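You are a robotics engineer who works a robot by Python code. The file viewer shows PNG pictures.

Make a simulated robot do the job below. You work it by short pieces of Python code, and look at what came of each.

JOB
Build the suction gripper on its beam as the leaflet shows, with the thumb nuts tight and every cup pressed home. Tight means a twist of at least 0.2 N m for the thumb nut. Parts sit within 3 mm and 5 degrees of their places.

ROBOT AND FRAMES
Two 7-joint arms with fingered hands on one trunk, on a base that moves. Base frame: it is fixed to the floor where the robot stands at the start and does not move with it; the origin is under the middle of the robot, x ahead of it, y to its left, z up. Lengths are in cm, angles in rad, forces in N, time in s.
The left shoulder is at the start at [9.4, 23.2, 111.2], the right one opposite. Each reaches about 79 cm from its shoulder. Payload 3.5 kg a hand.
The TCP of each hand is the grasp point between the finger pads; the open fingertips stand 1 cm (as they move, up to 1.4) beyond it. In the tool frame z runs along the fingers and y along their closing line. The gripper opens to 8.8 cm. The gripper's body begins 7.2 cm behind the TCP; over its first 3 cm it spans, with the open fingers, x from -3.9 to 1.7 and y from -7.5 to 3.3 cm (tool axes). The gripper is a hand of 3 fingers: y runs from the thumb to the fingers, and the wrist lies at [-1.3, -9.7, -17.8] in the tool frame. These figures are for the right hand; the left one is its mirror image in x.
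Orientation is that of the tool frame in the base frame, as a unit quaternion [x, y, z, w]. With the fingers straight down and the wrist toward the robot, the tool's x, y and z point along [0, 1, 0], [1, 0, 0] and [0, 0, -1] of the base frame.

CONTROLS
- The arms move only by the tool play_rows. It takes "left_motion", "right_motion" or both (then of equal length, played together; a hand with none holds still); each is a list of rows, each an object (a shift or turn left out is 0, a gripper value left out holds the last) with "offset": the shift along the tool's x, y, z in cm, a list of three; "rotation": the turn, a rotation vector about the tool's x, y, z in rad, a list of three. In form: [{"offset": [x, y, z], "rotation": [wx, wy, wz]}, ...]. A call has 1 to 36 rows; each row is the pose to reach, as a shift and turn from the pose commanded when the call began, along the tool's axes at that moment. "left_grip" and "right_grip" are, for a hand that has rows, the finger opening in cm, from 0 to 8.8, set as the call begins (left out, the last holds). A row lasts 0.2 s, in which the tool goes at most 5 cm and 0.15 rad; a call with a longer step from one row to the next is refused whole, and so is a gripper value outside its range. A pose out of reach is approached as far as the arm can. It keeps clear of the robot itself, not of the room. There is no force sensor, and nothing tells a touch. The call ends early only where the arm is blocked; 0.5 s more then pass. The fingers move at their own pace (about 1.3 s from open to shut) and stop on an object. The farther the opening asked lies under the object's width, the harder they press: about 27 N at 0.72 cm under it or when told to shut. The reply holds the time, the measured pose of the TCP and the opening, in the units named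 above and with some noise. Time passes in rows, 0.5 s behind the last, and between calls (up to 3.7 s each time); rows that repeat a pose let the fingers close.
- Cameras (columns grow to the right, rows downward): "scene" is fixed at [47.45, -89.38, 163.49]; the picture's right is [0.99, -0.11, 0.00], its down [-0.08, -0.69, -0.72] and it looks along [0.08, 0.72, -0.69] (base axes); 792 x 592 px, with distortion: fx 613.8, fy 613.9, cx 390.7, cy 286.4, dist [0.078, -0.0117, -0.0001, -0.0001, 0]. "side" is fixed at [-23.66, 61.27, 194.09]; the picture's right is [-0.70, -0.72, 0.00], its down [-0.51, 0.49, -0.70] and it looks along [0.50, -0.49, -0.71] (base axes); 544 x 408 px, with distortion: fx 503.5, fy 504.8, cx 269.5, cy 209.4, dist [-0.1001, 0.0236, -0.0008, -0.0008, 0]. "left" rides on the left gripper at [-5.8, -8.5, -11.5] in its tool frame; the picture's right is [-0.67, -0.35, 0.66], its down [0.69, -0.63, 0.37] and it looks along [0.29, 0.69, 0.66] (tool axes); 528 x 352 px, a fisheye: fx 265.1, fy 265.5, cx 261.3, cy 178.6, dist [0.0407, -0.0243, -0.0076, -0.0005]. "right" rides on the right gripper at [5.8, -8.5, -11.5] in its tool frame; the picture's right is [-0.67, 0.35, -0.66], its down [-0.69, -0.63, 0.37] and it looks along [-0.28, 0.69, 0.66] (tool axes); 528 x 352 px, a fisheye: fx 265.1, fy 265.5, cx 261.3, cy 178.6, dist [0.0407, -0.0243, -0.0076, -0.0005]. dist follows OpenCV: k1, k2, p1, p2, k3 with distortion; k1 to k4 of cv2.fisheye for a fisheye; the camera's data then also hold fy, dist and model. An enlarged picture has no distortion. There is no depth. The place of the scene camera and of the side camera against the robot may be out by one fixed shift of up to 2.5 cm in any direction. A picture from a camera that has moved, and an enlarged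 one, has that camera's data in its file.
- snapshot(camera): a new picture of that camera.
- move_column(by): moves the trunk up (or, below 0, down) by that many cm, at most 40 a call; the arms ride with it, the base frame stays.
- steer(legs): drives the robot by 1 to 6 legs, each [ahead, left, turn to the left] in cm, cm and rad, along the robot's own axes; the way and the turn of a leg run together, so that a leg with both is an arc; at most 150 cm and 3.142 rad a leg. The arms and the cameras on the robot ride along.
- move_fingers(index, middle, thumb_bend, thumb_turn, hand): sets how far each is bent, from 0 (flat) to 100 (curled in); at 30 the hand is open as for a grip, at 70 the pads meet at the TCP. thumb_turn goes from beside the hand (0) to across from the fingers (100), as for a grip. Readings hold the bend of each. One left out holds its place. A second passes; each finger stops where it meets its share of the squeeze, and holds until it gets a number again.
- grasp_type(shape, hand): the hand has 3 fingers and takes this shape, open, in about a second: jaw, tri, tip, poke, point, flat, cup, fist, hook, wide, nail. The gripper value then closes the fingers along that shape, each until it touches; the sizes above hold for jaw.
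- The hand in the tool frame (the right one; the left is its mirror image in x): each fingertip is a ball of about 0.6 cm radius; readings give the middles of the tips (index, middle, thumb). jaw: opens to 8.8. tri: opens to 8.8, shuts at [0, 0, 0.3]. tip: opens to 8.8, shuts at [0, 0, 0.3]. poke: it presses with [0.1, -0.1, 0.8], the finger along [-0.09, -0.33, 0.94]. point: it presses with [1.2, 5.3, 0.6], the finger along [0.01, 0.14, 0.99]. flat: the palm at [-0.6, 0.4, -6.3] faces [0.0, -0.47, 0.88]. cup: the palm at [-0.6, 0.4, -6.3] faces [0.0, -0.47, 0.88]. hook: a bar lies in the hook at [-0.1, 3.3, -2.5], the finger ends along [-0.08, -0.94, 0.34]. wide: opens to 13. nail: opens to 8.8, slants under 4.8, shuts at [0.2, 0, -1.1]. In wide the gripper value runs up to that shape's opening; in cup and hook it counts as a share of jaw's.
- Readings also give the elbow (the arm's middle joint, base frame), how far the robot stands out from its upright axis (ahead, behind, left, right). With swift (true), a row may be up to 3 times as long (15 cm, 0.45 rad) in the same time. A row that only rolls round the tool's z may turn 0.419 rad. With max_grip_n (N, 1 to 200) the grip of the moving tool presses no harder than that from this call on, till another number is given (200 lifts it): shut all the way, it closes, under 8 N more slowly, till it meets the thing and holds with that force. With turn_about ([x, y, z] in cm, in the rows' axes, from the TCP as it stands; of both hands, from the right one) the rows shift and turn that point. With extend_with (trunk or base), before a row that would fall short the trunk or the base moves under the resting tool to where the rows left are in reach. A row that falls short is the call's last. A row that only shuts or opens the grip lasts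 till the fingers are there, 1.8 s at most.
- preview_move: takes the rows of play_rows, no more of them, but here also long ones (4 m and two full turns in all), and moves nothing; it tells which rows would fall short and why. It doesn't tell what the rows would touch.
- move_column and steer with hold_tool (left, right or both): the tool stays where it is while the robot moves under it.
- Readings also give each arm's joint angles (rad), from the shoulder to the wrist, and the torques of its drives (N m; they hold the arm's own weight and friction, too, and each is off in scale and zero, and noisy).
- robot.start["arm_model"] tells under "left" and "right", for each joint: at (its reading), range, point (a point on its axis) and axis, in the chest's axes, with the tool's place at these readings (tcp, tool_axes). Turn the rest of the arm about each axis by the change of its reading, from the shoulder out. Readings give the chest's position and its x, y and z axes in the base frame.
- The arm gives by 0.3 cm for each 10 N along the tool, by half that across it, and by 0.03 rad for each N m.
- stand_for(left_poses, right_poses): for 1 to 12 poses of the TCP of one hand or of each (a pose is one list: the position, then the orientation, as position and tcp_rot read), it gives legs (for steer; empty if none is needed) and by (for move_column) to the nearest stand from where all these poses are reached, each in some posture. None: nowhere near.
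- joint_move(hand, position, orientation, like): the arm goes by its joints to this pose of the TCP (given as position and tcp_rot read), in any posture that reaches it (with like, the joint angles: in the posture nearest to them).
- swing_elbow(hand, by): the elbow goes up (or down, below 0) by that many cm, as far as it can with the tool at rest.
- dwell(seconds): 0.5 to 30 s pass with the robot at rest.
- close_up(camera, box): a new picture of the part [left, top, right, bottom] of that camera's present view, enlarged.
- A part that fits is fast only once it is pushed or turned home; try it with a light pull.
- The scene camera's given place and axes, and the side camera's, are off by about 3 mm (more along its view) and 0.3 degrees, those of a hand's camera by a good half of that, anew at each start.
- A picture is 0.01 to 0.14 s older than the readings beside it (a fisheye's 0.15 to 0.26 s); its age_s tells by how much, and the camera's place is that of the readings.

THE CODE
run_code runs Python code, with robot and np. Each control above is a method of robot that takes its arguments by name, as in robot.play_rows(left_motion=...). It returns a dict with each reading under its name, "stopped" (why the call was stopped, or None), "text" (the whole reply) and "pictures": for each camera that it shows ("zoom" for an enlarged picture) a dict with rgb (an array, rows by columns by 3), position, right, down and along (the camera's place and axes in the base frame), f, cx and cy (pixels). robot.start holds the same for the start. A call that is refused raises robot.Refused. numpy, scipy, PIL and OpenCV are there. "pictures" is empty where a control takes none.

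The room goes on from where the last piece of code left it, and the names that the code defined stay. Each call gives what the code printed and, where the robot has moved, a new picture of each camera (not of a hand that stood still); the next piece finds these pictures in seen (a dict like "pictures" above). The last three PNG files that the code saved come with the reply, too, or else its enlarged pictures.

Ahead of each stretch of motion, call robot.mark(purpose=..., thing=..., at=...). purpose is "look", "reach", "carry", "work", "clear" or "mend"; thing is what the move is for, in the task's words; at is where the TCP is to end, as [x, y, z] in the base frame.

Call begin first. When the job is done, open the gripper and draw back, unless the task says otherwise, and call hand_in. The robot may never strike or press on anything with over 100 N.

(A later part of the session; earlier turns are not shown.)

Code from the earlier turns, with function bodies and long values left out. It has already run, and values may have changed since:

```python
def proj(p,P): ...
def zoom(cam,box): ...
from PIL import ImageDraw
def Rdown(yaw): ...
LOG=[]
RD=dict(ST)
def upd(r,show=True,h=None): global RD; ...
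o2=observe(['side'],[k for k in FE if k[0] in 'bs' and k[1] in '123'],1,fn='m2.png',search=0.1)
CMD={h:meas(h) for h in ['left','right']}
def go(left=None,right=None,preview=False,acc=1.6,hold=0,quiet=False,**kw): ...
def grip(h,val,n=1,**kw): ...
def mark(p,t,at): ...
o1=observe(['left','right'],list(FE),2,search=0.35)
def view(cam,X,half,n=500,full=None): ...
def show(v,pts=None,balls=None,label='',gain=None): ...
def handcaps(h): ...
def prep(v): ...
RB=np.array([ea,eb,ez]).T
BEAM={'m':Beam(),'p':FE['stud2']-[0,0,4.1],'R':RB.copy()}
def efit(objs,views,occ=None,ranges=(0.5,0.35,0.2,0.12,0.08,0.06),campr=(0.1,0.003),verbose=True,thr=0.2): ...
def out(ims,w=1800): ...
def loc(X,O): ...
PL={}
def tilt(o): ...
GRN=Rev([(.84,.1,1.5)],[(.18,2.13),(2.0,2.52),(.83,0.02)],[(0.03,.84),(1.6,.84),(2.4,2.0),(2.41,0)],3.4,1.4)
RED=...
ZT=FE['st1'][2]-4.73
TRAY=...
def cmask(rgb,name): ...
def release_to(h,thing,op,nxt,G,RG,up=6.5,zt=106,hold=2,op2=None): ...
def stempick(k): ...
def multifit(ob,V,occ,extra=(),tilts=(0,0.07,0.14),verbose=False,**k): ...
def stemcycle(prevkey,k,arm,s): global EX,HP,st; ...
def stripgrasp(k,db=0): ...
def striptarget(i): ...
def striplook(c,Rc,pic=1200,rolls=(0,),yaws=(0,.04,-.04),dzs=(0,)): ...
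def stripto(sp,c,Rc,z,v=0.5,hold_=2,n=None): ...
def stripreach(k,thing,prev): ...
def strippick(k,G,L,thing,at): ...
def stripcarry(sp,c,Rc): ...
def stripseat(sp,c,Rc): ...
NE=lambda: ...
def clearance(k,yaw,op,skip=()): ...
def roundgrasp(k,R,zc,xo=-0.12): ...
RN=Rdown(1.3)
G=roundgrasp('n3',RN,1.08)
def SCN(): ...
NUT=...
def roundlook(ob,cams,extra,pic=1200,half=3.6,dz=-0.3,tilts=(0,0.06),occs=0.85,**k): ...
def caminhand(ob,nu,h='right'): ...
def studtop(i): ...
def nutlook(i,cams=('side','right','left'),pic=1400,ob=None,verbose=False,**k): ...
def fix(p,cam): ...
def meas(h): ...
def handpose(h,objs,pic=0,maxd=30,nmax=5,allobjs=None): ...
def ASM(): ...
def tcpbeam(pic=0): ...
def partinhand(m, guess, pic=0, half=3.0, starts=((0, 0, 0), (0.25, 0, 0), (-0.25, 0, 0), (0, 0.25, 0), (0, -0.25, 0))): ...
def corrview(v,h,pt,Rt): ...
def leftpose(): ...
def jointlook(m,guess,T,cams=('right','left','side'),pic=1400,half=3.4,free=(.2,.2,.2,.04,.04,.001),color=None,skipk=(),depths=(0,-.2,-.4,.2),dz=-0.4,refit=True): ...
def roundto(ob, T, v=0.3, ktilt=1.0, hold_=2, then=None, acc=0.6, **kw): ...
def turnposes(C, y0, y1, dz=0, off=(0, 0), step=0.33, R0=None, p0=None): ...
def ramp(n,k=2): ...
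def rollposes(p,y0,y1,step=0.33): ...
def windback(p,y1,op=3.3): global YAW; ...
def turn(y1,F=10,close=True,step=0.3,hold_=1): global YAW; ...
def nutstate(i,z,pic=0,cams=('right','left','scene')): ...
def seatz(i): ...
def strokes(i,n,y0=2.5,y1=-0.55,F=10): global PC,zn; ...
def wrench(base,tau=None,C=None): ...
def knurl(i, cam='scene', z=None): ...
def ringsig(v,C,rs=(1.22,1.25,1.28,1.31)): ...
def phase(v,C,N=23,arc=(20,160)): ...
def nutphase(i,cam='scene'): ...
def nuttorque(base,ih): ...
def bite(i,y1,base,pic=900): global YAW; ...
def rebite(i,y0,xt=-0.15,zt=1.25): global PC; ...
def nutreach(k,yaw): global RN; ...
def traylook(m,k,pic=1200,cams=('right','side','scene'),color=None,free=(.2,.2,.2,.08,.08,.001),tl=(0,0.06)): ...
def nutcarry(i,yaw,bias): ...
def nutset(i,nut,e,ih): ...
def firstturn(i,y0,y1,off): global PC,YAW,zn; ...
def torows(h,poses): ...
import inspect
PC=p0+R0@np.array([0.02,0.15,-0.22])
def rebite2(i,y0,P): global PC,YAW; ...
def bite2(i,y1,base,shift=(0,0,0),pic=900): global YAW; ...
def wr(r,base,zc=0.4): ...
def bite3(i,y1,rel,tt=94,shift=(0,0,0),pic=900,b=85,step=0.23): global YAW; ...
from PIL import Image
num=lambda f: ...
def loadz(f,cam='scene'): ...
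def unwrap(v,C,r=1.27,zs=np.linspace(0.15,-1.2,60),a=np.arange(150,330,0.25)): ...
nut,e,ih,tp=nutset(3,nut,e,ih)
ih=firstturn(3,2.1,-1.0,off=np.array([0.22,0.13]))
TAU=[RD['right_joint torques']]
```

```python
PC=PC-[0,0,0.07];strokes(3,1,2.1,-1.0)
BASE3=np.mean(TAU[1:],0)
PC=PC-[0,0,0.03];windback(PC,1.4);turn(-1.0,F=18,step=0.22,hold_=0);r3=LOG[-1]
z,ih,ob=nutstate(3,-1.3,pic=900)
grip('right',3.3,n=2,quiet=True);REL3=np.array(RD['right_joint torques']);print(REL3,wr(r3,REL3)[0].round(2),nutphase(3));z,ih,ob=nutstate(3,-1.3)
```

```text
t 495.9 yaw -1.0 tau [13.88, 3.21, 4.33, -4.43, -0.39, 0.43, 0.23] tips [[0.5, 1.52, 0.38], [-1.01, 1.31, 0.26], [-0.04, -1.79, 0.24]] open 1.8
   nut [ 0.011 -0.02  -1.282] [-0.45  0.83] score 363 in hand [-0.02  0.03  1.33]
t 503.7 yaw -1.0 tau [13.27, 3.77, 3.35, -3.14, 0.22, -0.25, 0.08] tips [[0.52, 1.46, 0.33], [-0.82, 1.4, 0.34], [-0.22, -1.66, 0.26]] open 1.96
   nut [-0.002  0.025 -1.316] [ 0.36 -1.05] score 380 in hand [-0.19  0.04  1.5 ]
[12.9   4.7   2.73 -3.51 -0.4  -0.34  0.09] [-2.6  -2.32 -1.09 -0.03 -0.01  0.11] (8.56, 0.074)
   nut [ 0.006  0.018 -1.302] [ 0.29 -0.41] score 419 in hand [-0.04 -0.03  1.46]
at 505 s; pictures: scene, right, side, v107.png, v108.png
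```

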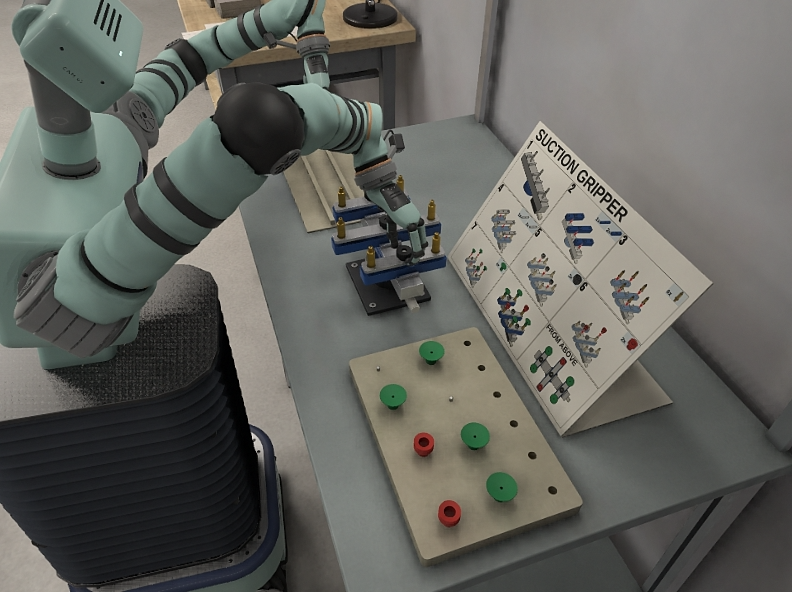

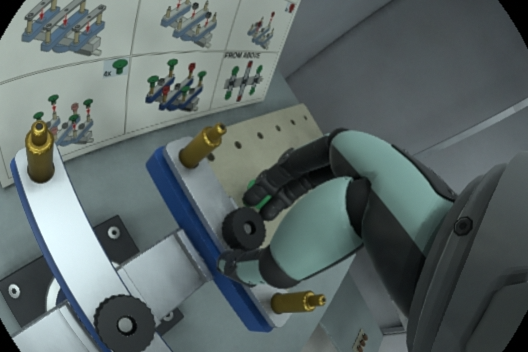

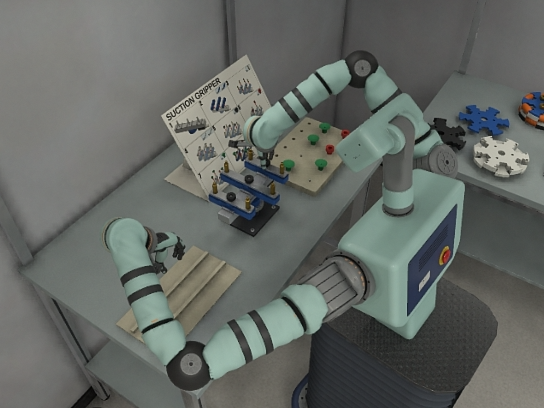

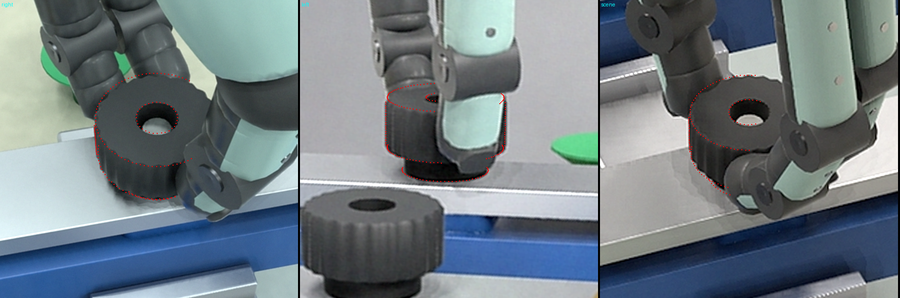

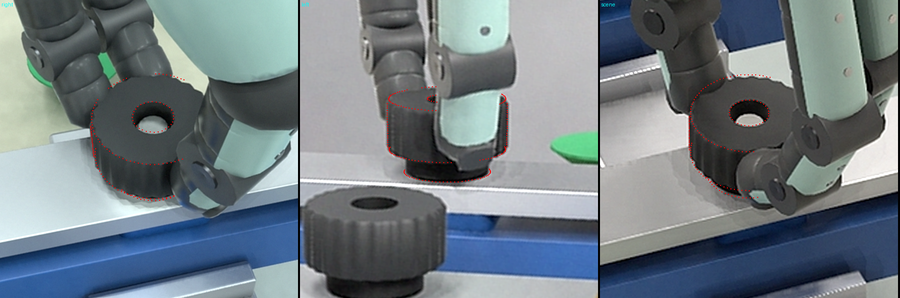

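```python
mark('work','thumb nut',CMD['right'][0])
ih=rebite2(3,-0.48,CMD['right'][0]+[0.12,0.07,-0.08])
if abs(ih[0]+0.1)<0.25 and 1.1<ih[2]<1.5:
    M=bite2(3,-1.0,REL3,shift=(-0.08,-0.04,-0.08));print(wr(LOG[-2],REL3)[0].round(2))
```

```text
nut [ 0.021  0.035 -1.311] [-0.27 -0.75] score 510 in hand [-0.26 -0.09  1.32]
true-cmd [ 0.29   0.248 -0.248]
tau [11.8, 3.65, 2.39, -1.38, 0.87, -0.36, 0.08] tips [[0.72, 1.21, 0.34], [-0.99, 1.47, 0.26], [-0.37, -1.56, 0.17]]
   nut [-0.02   0.022 -1.321] [ 0.89 -0.97] score 392 in hand [-0.47 -0.05  1.36]
twist -0.25 [-6.27 -2.12 -1.44 -0.04 -0.03 -0.25] phase (8.86, 0.077) -> (8.59, 0.044) [65.0, 62.0, 60.0, 100.0]
released [12.72, 4.94, 2.68, -3.49, -0.38, -0.31, 0.1] [ 0.12 -0.11 -0.26  0.02  0.01 -0.02] (5.51, 0.04) vs released [-6.39 -2.01 -1.17 -0.05 -0.04 -0.23] -0.22
[-6.35 -1.63  1.34 -0.05  0.    0.25]
at 510 s; pictures: scene, side, v109.png, v110.png
```

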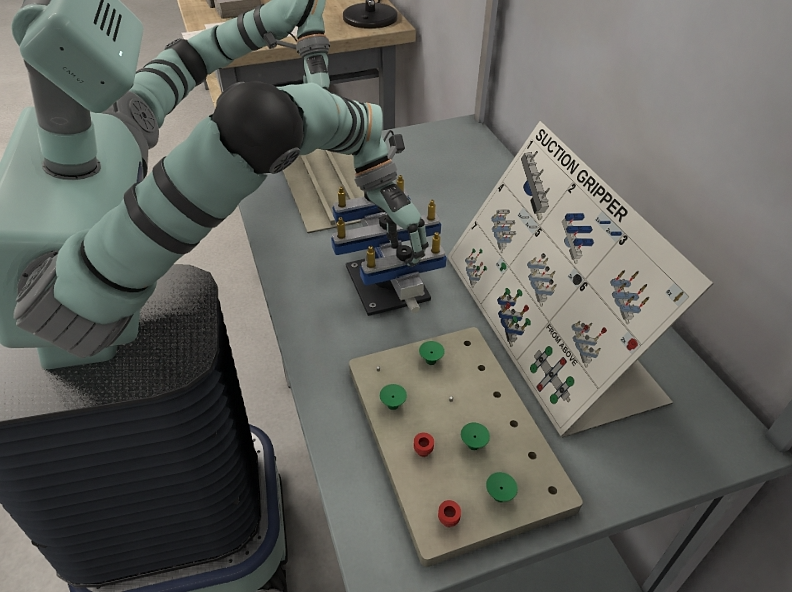

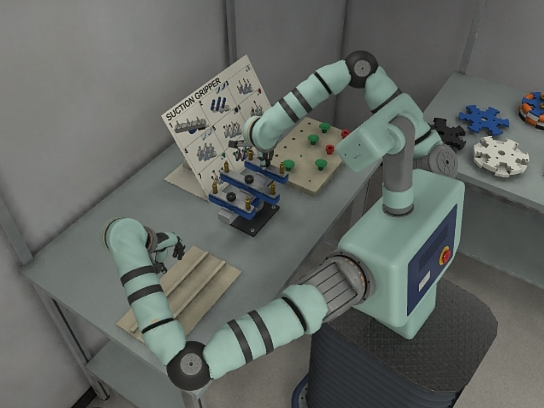

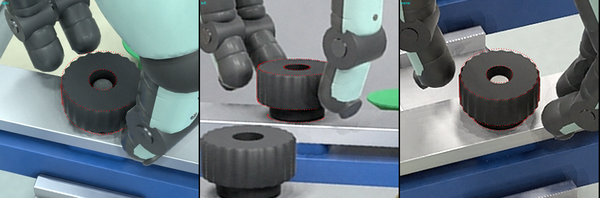

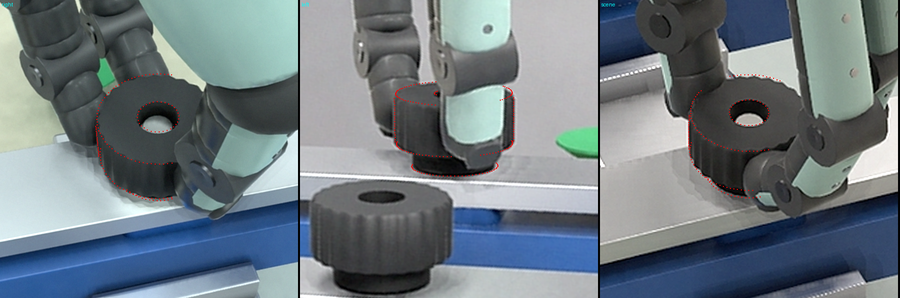

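```python
mark('work','thumb nut',CMD['right'][0])
ih=rebite2(3,-0.48,CMD['right'][0]+[-0.02,-0.08,0.1])
if abs(ih[0]+0.05)<0.3 and 1.1<ih[2]<1.55:
    M=bite2(3,-1.0,REL3,shift=(-0.05,-0.03,-0.08));print(wr(LOG[-2],REL3)[0].round(2))
```

```text
nut [ 0.015  0.032 -1.302] [-0.22 -0.81] score 516 in hand [-0.18  0.05  1.4 ]
true-cmd [ 0.22   0.36  -0.184]
tau [9.76, 5.92, -0.67, 0.33, 1.36, -1.64, -0.17] tips [[0.73, 0.82, 0.27], [-0.75, 1.72, 0.3], [-0.59, -1.4, 0.13]]
   nut [-0.022 -0.01  -1.32 ] [0.69 0.29] score 331 in hand [-0.62  0.28  1.32]
twist -0.19 [ -9.58 -12.    -2.07   0.02   0.03  -0.2 ] phase (6.07, 0.05) -> (12.9, 0.029) [70.0, 59.0, 61.0, 100.0]
released [13.0, 4.57, 2.55, -3.5, -0.39, -0.31, 0.1] [ 0.05  0.05 -0.16 -0.   -0.   -0.01] (14.3, 0.069) vs released [ -9.67 -12.04  -1.93   0.02   0.04  -0.18] -0.17
[-14.52   4.67   1.98   0.04  -0.     0.23]
at 516 s; pictures: scene, side, v111.png, v112.png
```

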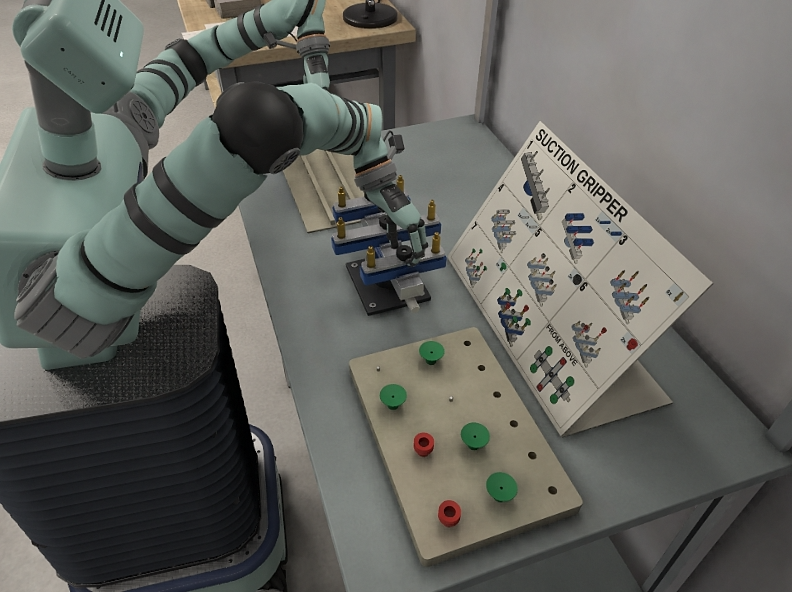

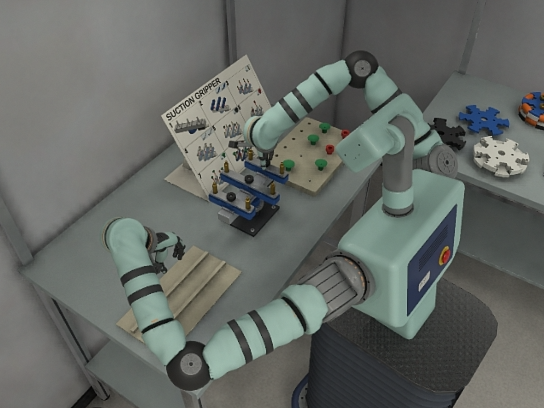

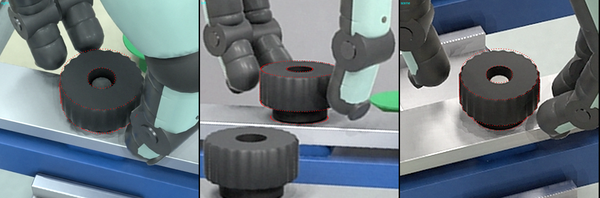

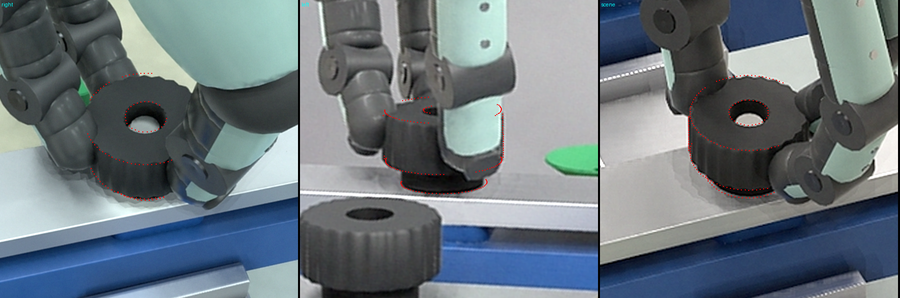

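```python
mark('work','thumb nut',CMD['right'][0])
ih=rebite2(3,-0.56,CMD['right'][0]+[-0.13,-0.30,0.1])
if abs(ih[0]-0.15)<0.25 and 1.15<ih[2]<1.6:
    robot.preview_move(right_motion=[{'offset':[0,0,0]}])
    bite3(3,-1.0,REL3,tt=float(np.clip(100-(ih[0]+0.3)/0.125,94,98)),shift=(-0.05,0,-0.12))
```

```text
nut [ 0.009  0.037 -1.304] [-0.03 -0.8 ] score 556 in hand [ 0.25 -0.1   1.39]
true-cmd [ 0.304  0.249 -0.215]
closed [58.0, 75.0, 64.0, 98.0] [[0.81, 1.82, 0.4], [-0.92, -0.13, -0.73], [0.61, -1.33, 0.31]] (13.66, 0.04) [12.68, 3.9, 3.49, -6.81, -2.25, -0.53, 0.52]
tau [12.13, 5.49, 0.04, -6.1, -2.13, -0.63, 0.67] tips [[0.87, 1.71, 0.33], [-0.9, 0.21, -0.59], [0.48, -1.39, 0.3]] [60.0, 74.0, 63.0, 99.0]
   nut [ 0.033  0.004 -1.294] [0.   0.11] score 276 in hand [0.63 0.29 1.37]
released [13.12, 4.78, 2.51, -3.48, -0.36, -0.29, 0.13] [55.0, 55.0, 54.0, 100.0] phase (14.01, 0.069) -> (13.96, 0.058)
wrench [ 8.79  6.96  3.11 -0.07  0.    0.32] [ 8.81  7.    3.16 -0.08 -0.    0.26]
at 522 s; pictures: scene, right, side, v113.png, v114.png
```

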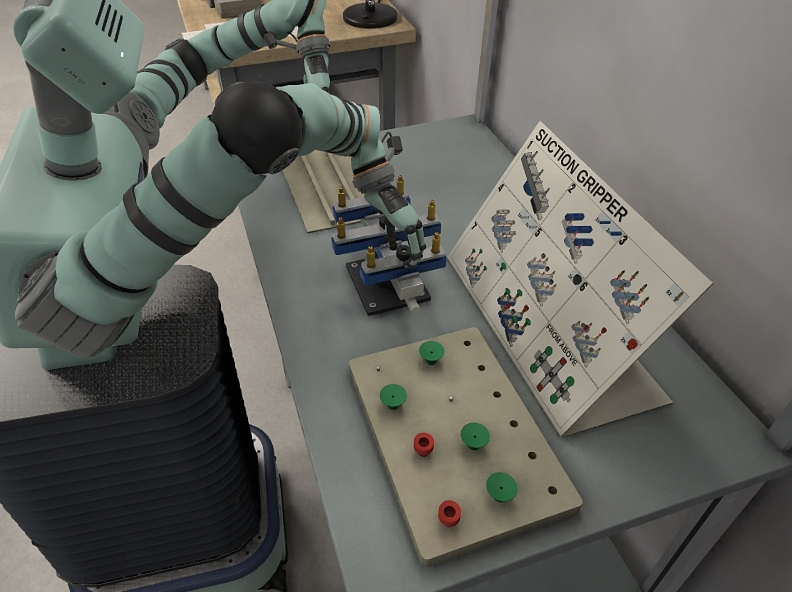

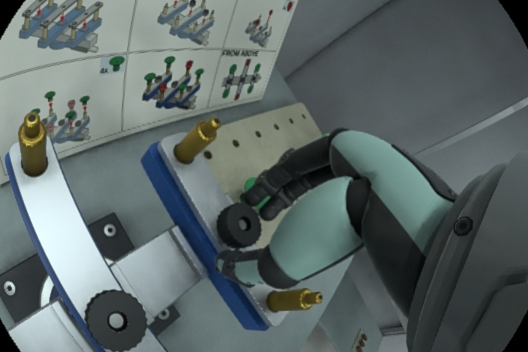

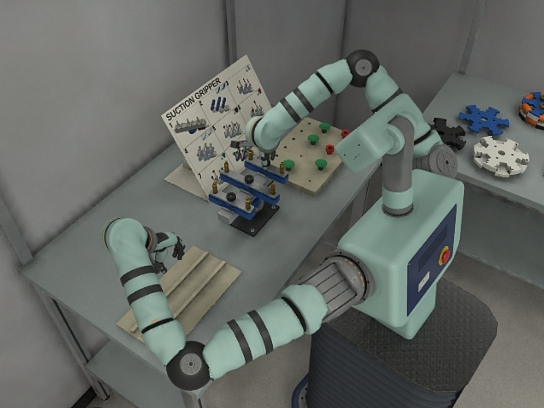

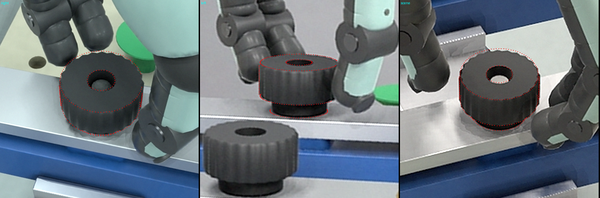

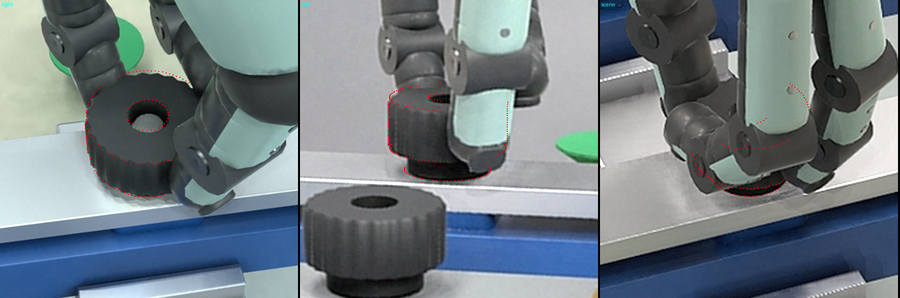

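```python
PL['n3']={'m':NUT,'p':studtop(3)+[0,0,-1.305],'R':RB.copy()}
ims=[]
for k in ['r1','g2']:
    for c in ['scene','side']:
        v=view(c,TRAY[k]['p']+[0,0,1.2],3,500);ims.append(Image.fromarray(v['rgb']))
out(ims,1800)
z=zoom('scene',[450,230,640,420]);Image.fromarray(z['rgb']).save('leaf.png')
print({k:getattr(RED,k) for k in dir(RED) if not k.startswith('_') and not callable(getattr(RED,k)) and np.size(getattr(RED,k))<60})
print({k:getattr(GRN,k) for k in dir(GRN) if not k.startswith('_') and not callable(getattr(GRN,k)) and np.size(getattr(GRN,k))<60})
print({k:getattr(PL['t2f']['m'],k) for k in dir(GRN) if not k.startswith('_') and not callable(getattr(GRN,k)) and np.size(getattr(PL['t2f']['m'],k))<60})
print({k:(PL[k]['p'].round(2),tilt(PL[k])) for k in PL if k[0]=='t'})
```

```text
{'c': array([0. , 0. , 1.3]), 'cir': [(0.735, 2.4), (1.38, 2.4), (0.83, 0.02)], 'cyl': [(0.84, 0.1, 0.9)], 'prof': array([[0.03, 0.84],
       [0.9 , 0.84],
       [1.3 , 1.38],
       [1.6 , 1.15],
       [1.9 , 1.38],
       [2.15, 1.2 ],
       [2.37, 1.38]]), 'size': 3.0}
{'c': array([0. , 0. , 1.4]), 'cir': [(0.18, 2.13), (2.0, 2.52), (0.83, 0.02)], 'cyl': [(0.84, 0.1, 1.5)], 'prof': array([[0.03, 0.84],
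       [1.6 , 0.84],
       [2.4 , 2.  ],
       [2.41, 0.  ]]), 'size': 3.4}
{'c': array([0. , 0. , 1.8]), 'cir': [(0.15, 4.75), (0.88, 0.02), (0.88, 0.38)], 'cyl': [(0.64, 0.6, 3.6), (0.33, 4.0, 4.55), (0.9, 0.08, 0.32)], 'prof': array([[-1.27 ,  0.38 ],
       [-1.18 ,  0.48 ],
       [ 0.03 ,  0.48 ],
       [ 0.031,  0.9  ],
       [ 0.37 ,  0.9  ],
       [ 0.371,  0.64 ],
       [ 3.7  ,  0.64 ],
       [ 3.82 ,  0.5  ],
       [ 3.83 ,  0.33 ],
       [ 4.6  ,  0.33 ],
       [ 4.72 ,  0.2  ]]), 'size': 4.2}
{'t1f': (array([60.11,  1.46, 97.53]), array([-0.  , -0.07])), 't1n': (array([49.47, -1.09, 97.52]), array([-0.21,  0.26])), 't2f': (array([64.54, -6.48, 97.55]), array([-0.05, -0.15])), 't2n': (array([48.88, -9.71, 97.52]), array([ 0.3 , -0.48])), 't3n': (array([ 53.16, -17.48,  97.53]), array([ 0.14, -0.42])), 't3f': (array([ 63.89, -15.2 ,  97.56]), array([-0.08, -0.15]))}
at 522 s; pictures: v115.png, leaf.png
```

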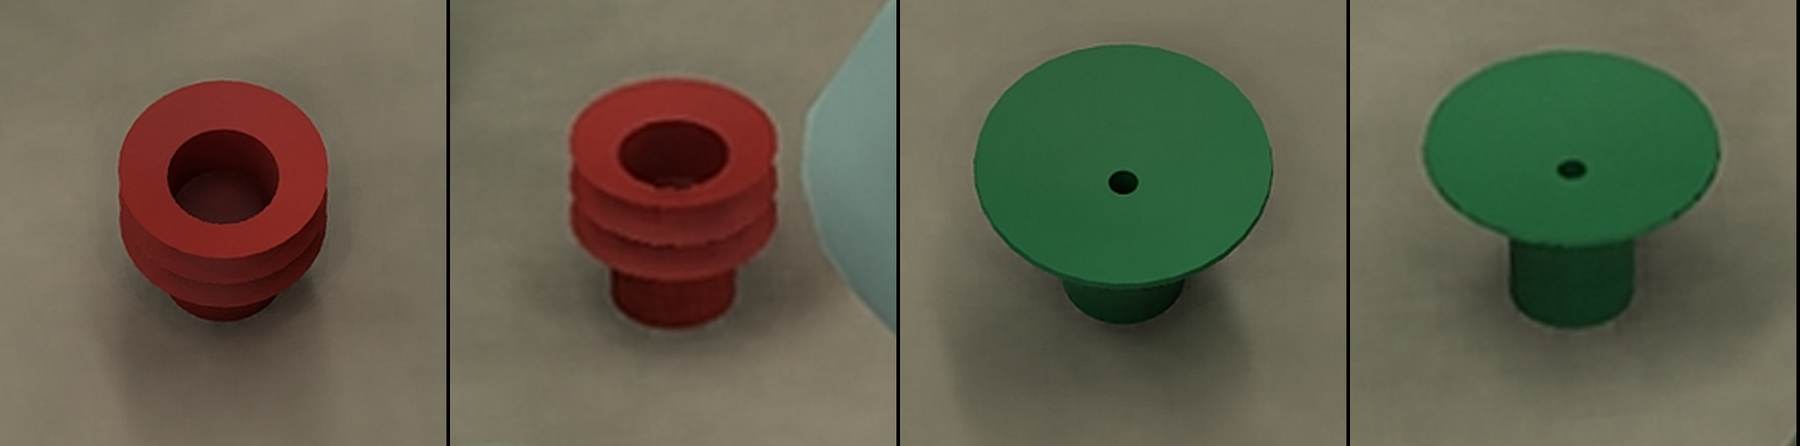

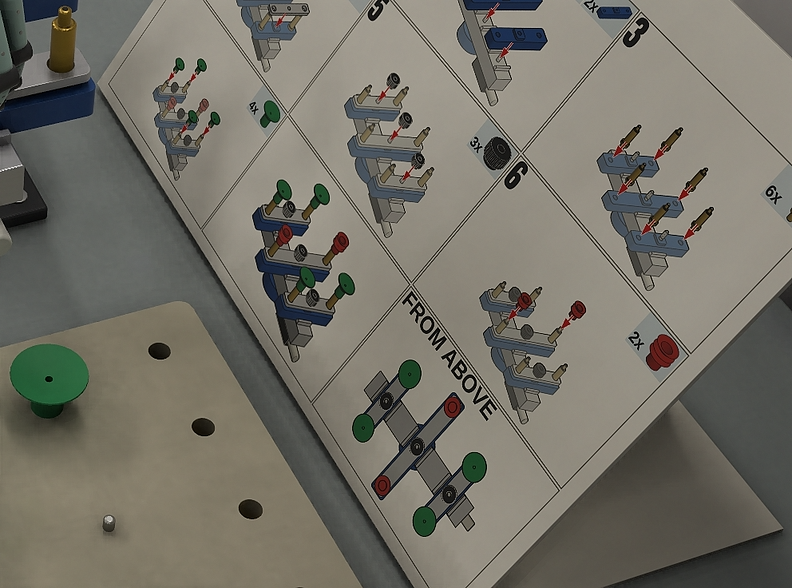

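```python
for k in ['r1','r2','g1','g2','g3','g4']:
    print(k,[ (round(y,1),clearance(k,y,4.0 if k[0]=='r' else 5.2)) for y in np.arange(-0.4,1.7,0.25)])
```

```text
r1 [(np.float64(-0.4), np.float64(1.01)), (np.float64(-0.2), np.float64(0.76)), (np.float64(0.1), np.float64(0.83)), (np.float64(0.4), np.float64(0.68)), (np.float64(0.6), np.float64(0.99)), (np.float64(0.8), np.float64(1.65)), (np.float64(1.1), np.float64(2.5)), (np.float64(1.4), np.float64(2.88)), (np.float64(1.6), np.float64(2.42))]
r2 [(np.float64(-0.4), np.float64(2.2)), (np.float64(-0.2), np.float64(1.56)), (np.float64(0.1), np.float64(1.24)), (np.float64(0.4), np.float64(1.33)), (np.float64(0.6), np.float64(1.14)), (np.float64(0.8), np.float64(1.35)), (np.float64(1.1), np.float64(1.93)), (np.float64(1.4), np.float64(2.74)), (np.float64(1.6), np.float64(3.65))]
g1 [(np.float64(-0.4), np.float64(4.66)), (np.float64(-0.2), np.float64(4.12)), (np.float64(0.1), np.float64(3.92)), (np.float64(0.4), np.float64(4.13)), (np.float64(0.6), np.float64(3.82)), (np.float64(0.8), np.float64(3.65)), (np.float64(1.1), np.float64(3.86)), (np.float64(1.4), np.float64(4.0)), (np.float64(1.6), np.float64(3.5))]
g2 [(np.float64(-0.4), np.float64(3.36)), (np.float64(-0.2), np.float64(3.82)), (np.float64(0.1), np.float64(3.83)), (np.float64(0.4), np.float64(3.77)), (np.float64(0.6), np.float64(3.39)), (np.float64(0.8), np.float64(3.44)), (np.float64(1.1), np.float64(3.28)), (np.float64(1.4), np.float64(2.75)), (np.float64(1.6), np.float64(2.4))]
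g3 [(np.float64(-0.4), np.float64(1.77)), (np.float64(-0.2), np.float64(1.2)), (np.float64(0.1), np.float64(1.07)), (np.float64(0.4), np.float64(1.45)), (np.float64(0.6), np.float64(2.18)), (np.float64(0.8), np.float64(3.09)), (np.float64(1.1), np.float64(2.73)), (np.float64(1.4), np.float64(1.92)), (np.float64(1.6), np.float64(1.38))]
g4 [(np.float64(-0.4), np.float64(3.2)), (np.float64(-0.2), np.float64(2.35)), (np.float64(0.1), np.float64(1.73)), (np.float64(0.4), np.float64(1.52)), (np.float64(0.6), np.float64(1.79)), (np.float64(0.8), np.float64(2.44)), (np.float64(1.1), np.float64(2.11)), (np.float64(1.4), np.float64(1.34)), (np.float64(1.6), np.float64(0.96))]
at 522 s; pictures: none, as the robot has not moved
```

```python
ims=[];ST={}
pt,Rt=tcpbeam();pL=leftpose();occ=handcaps('right')
for k in ['t1f','t1n','t2f','t2n','t3f','t3n']:
    o=dict(PL[k],free=[.05,.05,.05,.02,.02,.001]);C=o['p']+[0,0,3];V=[view('scene',C,2.6,500),view('side',C,2.6,500),corrview(view('left',C,2.6,500),'left',*pL)]
    ex=[dict(x,free=None,noedge=1) for x in [BEAM]+[PL[j] for j in PL if j!=k]]
    vs,nu=efit([o]+ex,V,occ,ranges=(.15,.1,.06,.05),campr=(.01,.0003),verbose=False,thr=0.14)
    top=o['p']+o['R']@[0,0,4.73];old=PL[k]['p']+PL[k]['R']@[0,0,4.73];print(k,top.round(2),(top-old).round(2),tilt(o),round(o['score']));ST[k]=o
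    ims.append(np.vstack([np.array(show(v,v['pts']))[:, :] for v in vs]))
out([Image.fromarray(i) for i in ims],1800)
```

```text
t1f [ 60.11   1.43 102.23] [ 0.   -0.03 -0.04] [-0.01  0.1 ] 376
t1n [ 49.44  -1.03 102.23] [-0.01  0.04 -0.01] [-0.3   0.41] 410
t2f [ 64.54  -6.51 102.25] [ 0.01 -0.02 -0.03] [-0.06 -0.24] 387
t2n [ 48.9   -9.72 102.24] [-0.01  0.02 -0.01] [ 0.1  -0.54] 373
t3f [ 63.89 -15.21 102.23] [-0.    0.01 -0.06] [-0.05  0.14] 374
t3n [ 53.17 -17.48 102.25] [-0.01  0.03 -0.01] [ 0.17 -0.09] 387
at 522 s; pictures: v116.png
```

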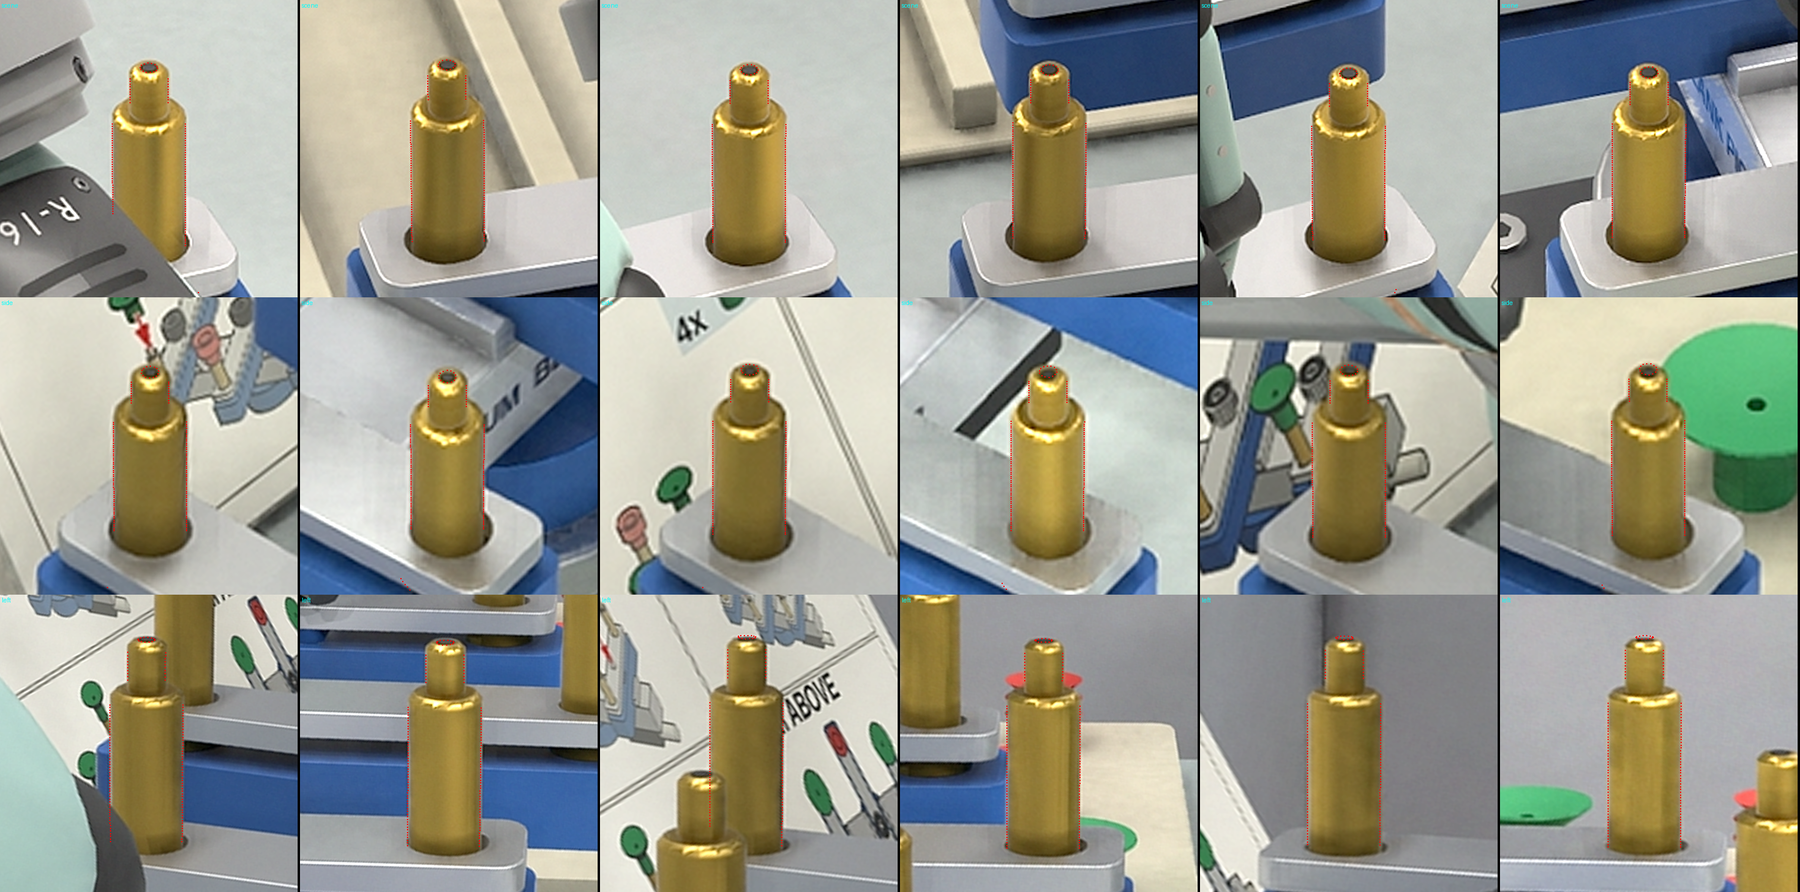

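```python
TOP={k:o['p']+o['R']@[0,0,4.73] for k,o in ST.items()}
for k,o in ST.items():PL[k]=dict(o)
def cupreach(k,yaw,zc,op,zt=106.5,xo=-0.15,hov=0.7):
    global RN,G
    p0,R0=CMD['right'];RN=Rdown(yaw);G=np.r_[TRAY[k]['p'][:2],ZT+zc+0.3]-RN@np.array([xo,0,0])
    mark('reach',('red' if k[0]=='r' else 'green')+' cup',G)
    go(right=[(np.r_[p0[:2],zt],R0,3,3),(np.r_[G[:2],zt-2],RN,4.6,7),(G+[0,0,4],RN,3),(G+[0,0,hov],RN,1.1)],hold=2,acc=1.4,right_grip=op,max_grip_n=10)
    pt,Rt=handpose('right',SCN(),maxd=35,pic=1400);print('cup in hand',Rt.T@(TRAY[k]['p']-pt),'true-cmd',pt-CMD['right'][0],'meas-cmd',meas('right')[0]-CMD['right'][0]);return pt
pt=cupreach('r1',0.75,1.6,4.0)
```

```text
right t 528.0 pos [ 57.78 -44.4   89.86] err [ 0.1   0.33 -0.18] [-4. -0.  4.] open 3.89 q [ 1.78  1.8  -1.87  1.98  2.11 -0.62 -0.18] tips [[0.46, 2.63, 0.3], [-0.9, 2.57, 0.27], [-0.02, -2.65, 0.26]]
right/Rev:82/129 right/Rev:193/200 right/Rev:170/194 right/Rev:191/241
  cam right nuis [-0.101 -0.01  -0.093] [-0.6  2.4  1.1]
cup in hand [-0.38  -0.207  2.333] true-cmd [-0.003  0.321 -0.269] meas-cmd [ 0.098  0.33  -0.176]
at 528 s; pictures: scene, right, side, v117.png
```

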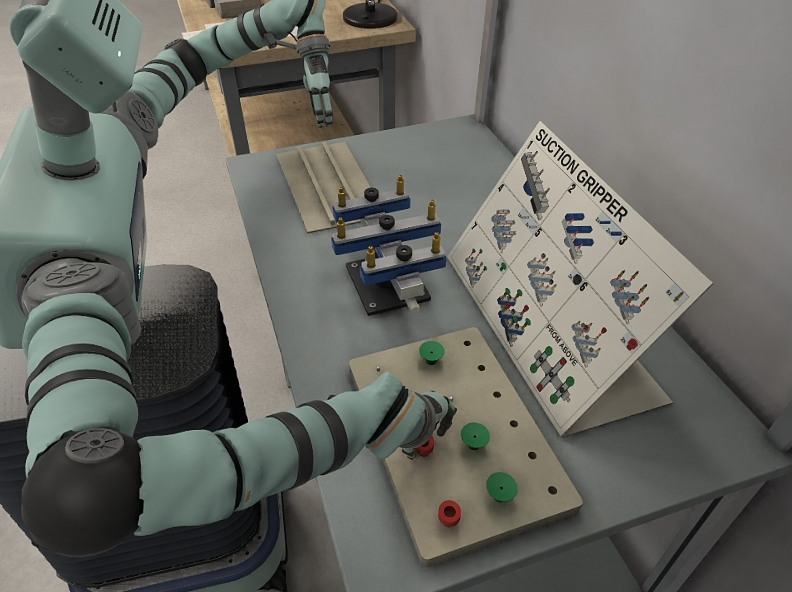

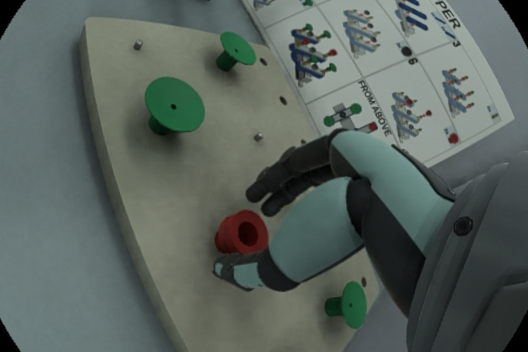

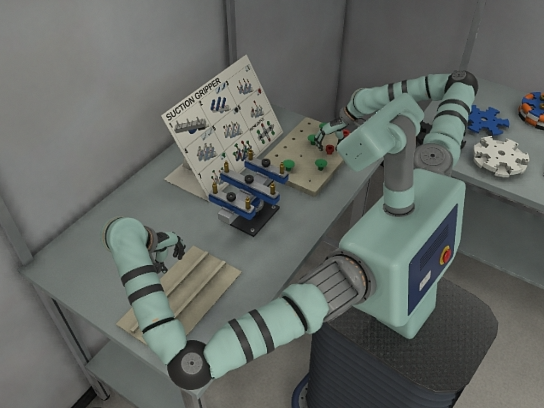

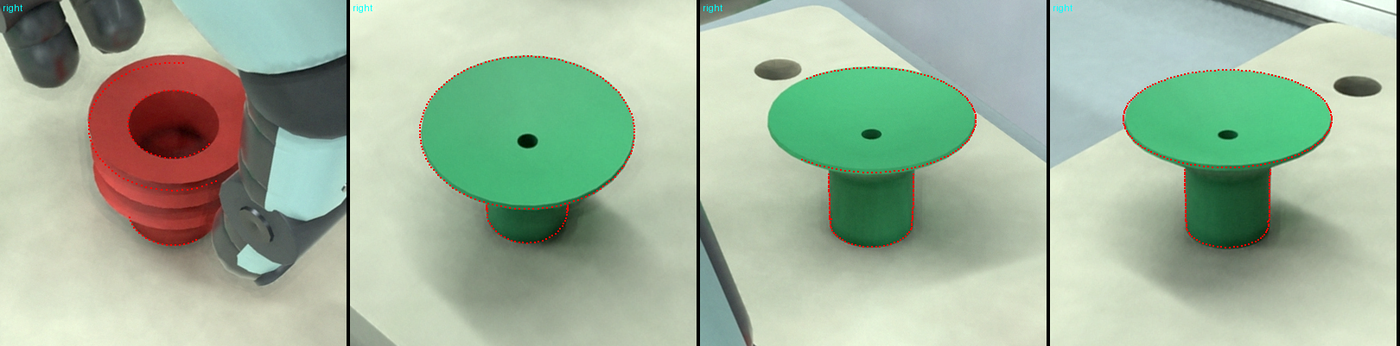

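```python
import copy
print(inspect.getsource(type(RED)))
pt,Rt=handpose('right',[TRAY[k] for k in TRAY if k[0]=='g']+[PL[k] for k in PL if k[0] in 'at'],maxd=35)
o1=TRAY['r1'];o2=TRAY['r2'];print(o1['p'],o2['p'])
V1=[prep(corrview(view('right',o1['p']+[0,0,1.3],2.2,700),'right',pt,Rt))]
V2=[prep(view(c,o2['p']+[0,0,1.3],2.2,700)) for c in ('scene',)]
def draw(v,o,cirs):
    t=np.linspace(0,2*np.pi,120);return np.vstack([o['p']+np.c_[r*np.cos(t),r*np.sin(t),0*t+z] for r,z in cirs])
from PIL import ImageDraw
ims=[]
for v,o in [(V1[0],o1),(V2[0],o2)]:
    im=Image.fromarray(np.clip(v['rgb']*1.6,0,255).astype(np.uint8));d=ImageDraw.Draw(im)
    for u in proj(v,draw(v,o,[(1.38,2.52),(0.735,2.4),(0.83,0.02),(1.38,1.9),(1.38,1.3)])):d.ellipse([u[0]-1,u[1]-1,u[0]+1,u[1]+1],fill=(0,255,255))
    ims.append(im)
out(ims,1400)
```

```text
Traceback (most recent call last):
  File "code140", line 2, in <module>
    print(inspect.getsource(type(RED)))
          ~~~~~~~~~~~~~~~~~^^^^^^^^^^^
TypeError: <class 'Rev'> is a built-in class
at 528 s; pictures: none, as the robot has not moved
```

```python
pt,Rt=handpose('right',[TRAY[k] for k in TRAY if k[0]=='g']+[PL[k] for k in PL if k[0] in 'at'],maxd=35)
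o1=TRAY['r1'];o2=TRAY['r2'];print(o1['p'],o2['p'],pt-CMD['right'][0])
V1=[prep(corrview(view('right',o1['p']+[0,0,1.3],2.2,700),'right',pt,Rt))]
V2=[prep(view(c,o2['p']+[0,0,1.3],2.2,700)) for c in ('scene',)]
def draw(v,o,cirs):
    t=np.linspace(0,2*np.pi,120);return np.vstack([o['p']+np.c_[r*np.cos(t),r*np.sin(t),0*t+z] for r,z in cirs])
from PIL import ImageDraw
ims=[]
for v,o in [(V1[0],o1),(V2[0],o2)]:
    im=Image.fromarray(np.clip(v['rgb']*1.6,0,255).astype(np.uint8));d=ImageDraw.Draw(im)
    for u in proj(v,draw(v,o,[(1.38,2.52),(0.735,2.4),(0.83,0.02),(1.38,1.9),(1.38,1.3)])):d.ellipse([u[0]-1,u[1]-1,u[0]+1,u[1]+1],fill=(0,255,255))
    ims.append(im)
out(ims,1400)
```

```text
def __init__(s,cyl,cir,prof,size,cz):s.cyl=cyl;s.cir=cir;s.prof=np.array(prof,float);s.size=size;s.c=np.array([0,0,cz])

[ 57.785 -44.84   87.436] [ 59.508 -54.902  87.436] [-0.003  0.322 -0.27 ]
at 528 s; pictures: v118.png
```

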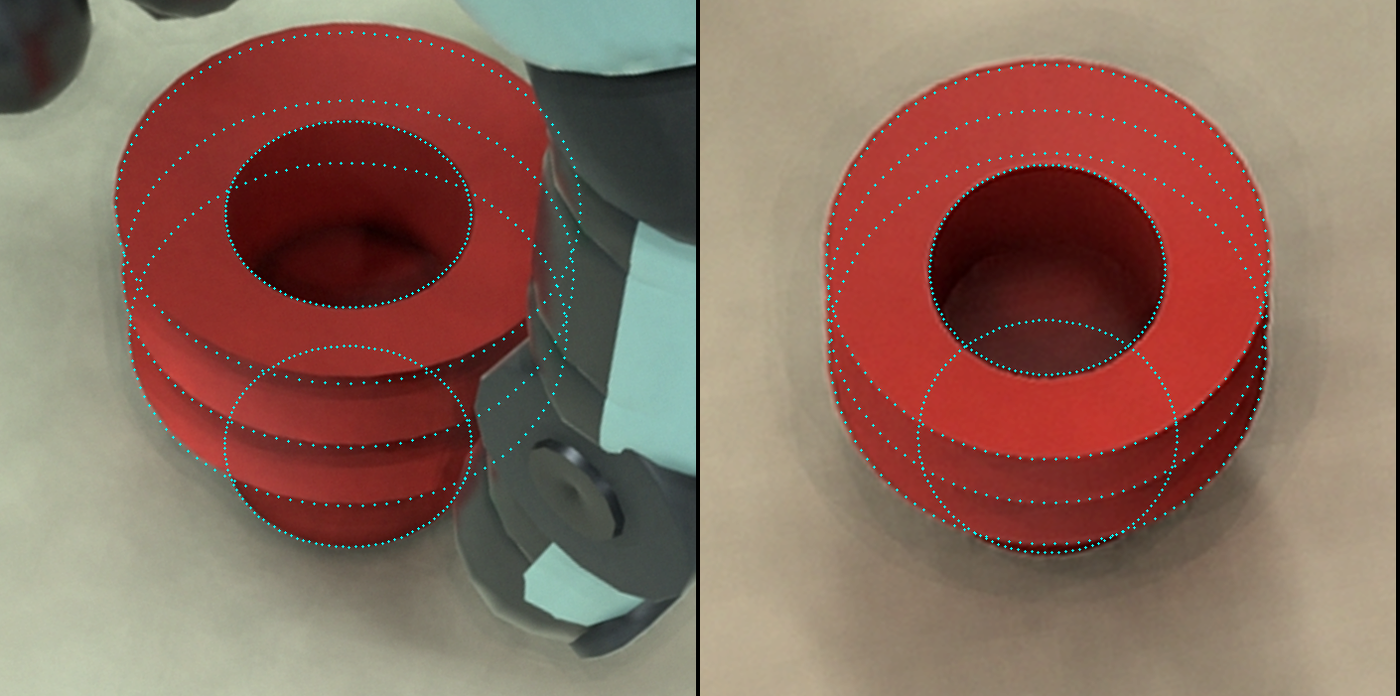

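```python
RED.cir=[(0.735,2.4),(1.39,2.58),(0.83,0.02),(1.39,1.93),(1.39,1.32)]
RED.prof=np.array([[.03,.84],[.9,.84],[1.3,1.36],[1.62,1.15],[1.93,1.36],[2.25,1.15],[2.39,1.25]])
def cupgrip(k,pt,bends,zc):
    CMD['right']=(pt,RN);go(right=[(G,RN,0.5)],max_grip_n=10,quiet=True)
    upd(robot.move_fingers(index=bends[0],middle=bends[1],thumb_bend=bends[2],hand='right'));print(RD['right_bend'],RD['right_fingertips'],RD['right_joint torques'])
    return cupcheck(k)
def cupcheck(k,pic=1200,cams=('right','side','scene')):
    o0=TRAY[k];m=o0['m'];pt,Rt=handpose('right',[o for o in SCN() if o is not o0],maxd=40)
    ob={'m':m,'p':o0['p'].copy(),'R':RB.copy(),'free':[.1,.1,.1,.06,.06,.001]};V=[]
    for c in cams:
        v=view(c,ob['p']+m.c,3.4,600)
        if c=='right':v=corrview(v,c,pt,Rt)
        if cmask(v['rgb'][150:450,150:450],'red' if m is RED else 'green').mean()>0.1:V.append(v)
    occ=handcaps('right');occ[:,:3]+=pt-meas('right')[0];occ[:,3]*=0.8
    ob,vs,nu=multifit(ob,V,occ,tilts=(0,0.06),campr=(.03,.0003),thr=0.14)
    if pic:out([show(v,v['pts']) for v in vs],pic)
    ih=(Rt.T@(ob['p']-pt),Rt.T@ob['R']);print(k,loc(ob['p'],o0['p']),tilt(ob),'in hand',ih[0].round(2),np.degrees(ih[1][:2,2]).round(1),'true-cmd',(pt-CMD['right'][0]).round(2),'score',round(ob['score']));return ob,ih,pt
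cup,ih,pt=cupgrip('r1',pt,(61,61,62),1.6)
```

```text
[59.0, 61.0, 63.0, 100.0] [[0.48, 1.83, 0.39], [-0.87, 1.59, 0.37], [0.08, -1.77, 0.31]] [7.0, 1.59, 4.73, -1.45, -0.07, 0.13, 0.08]
r1 [0.124 0.016 0.049] [4.41 1.51] in hand [-0.05 -0.11  1.95] [-1.1  4.2] true-cmd [0.27 0.06 0.1 ] score 664
at 530 s; pictures: scene, right, side, v119.png
```

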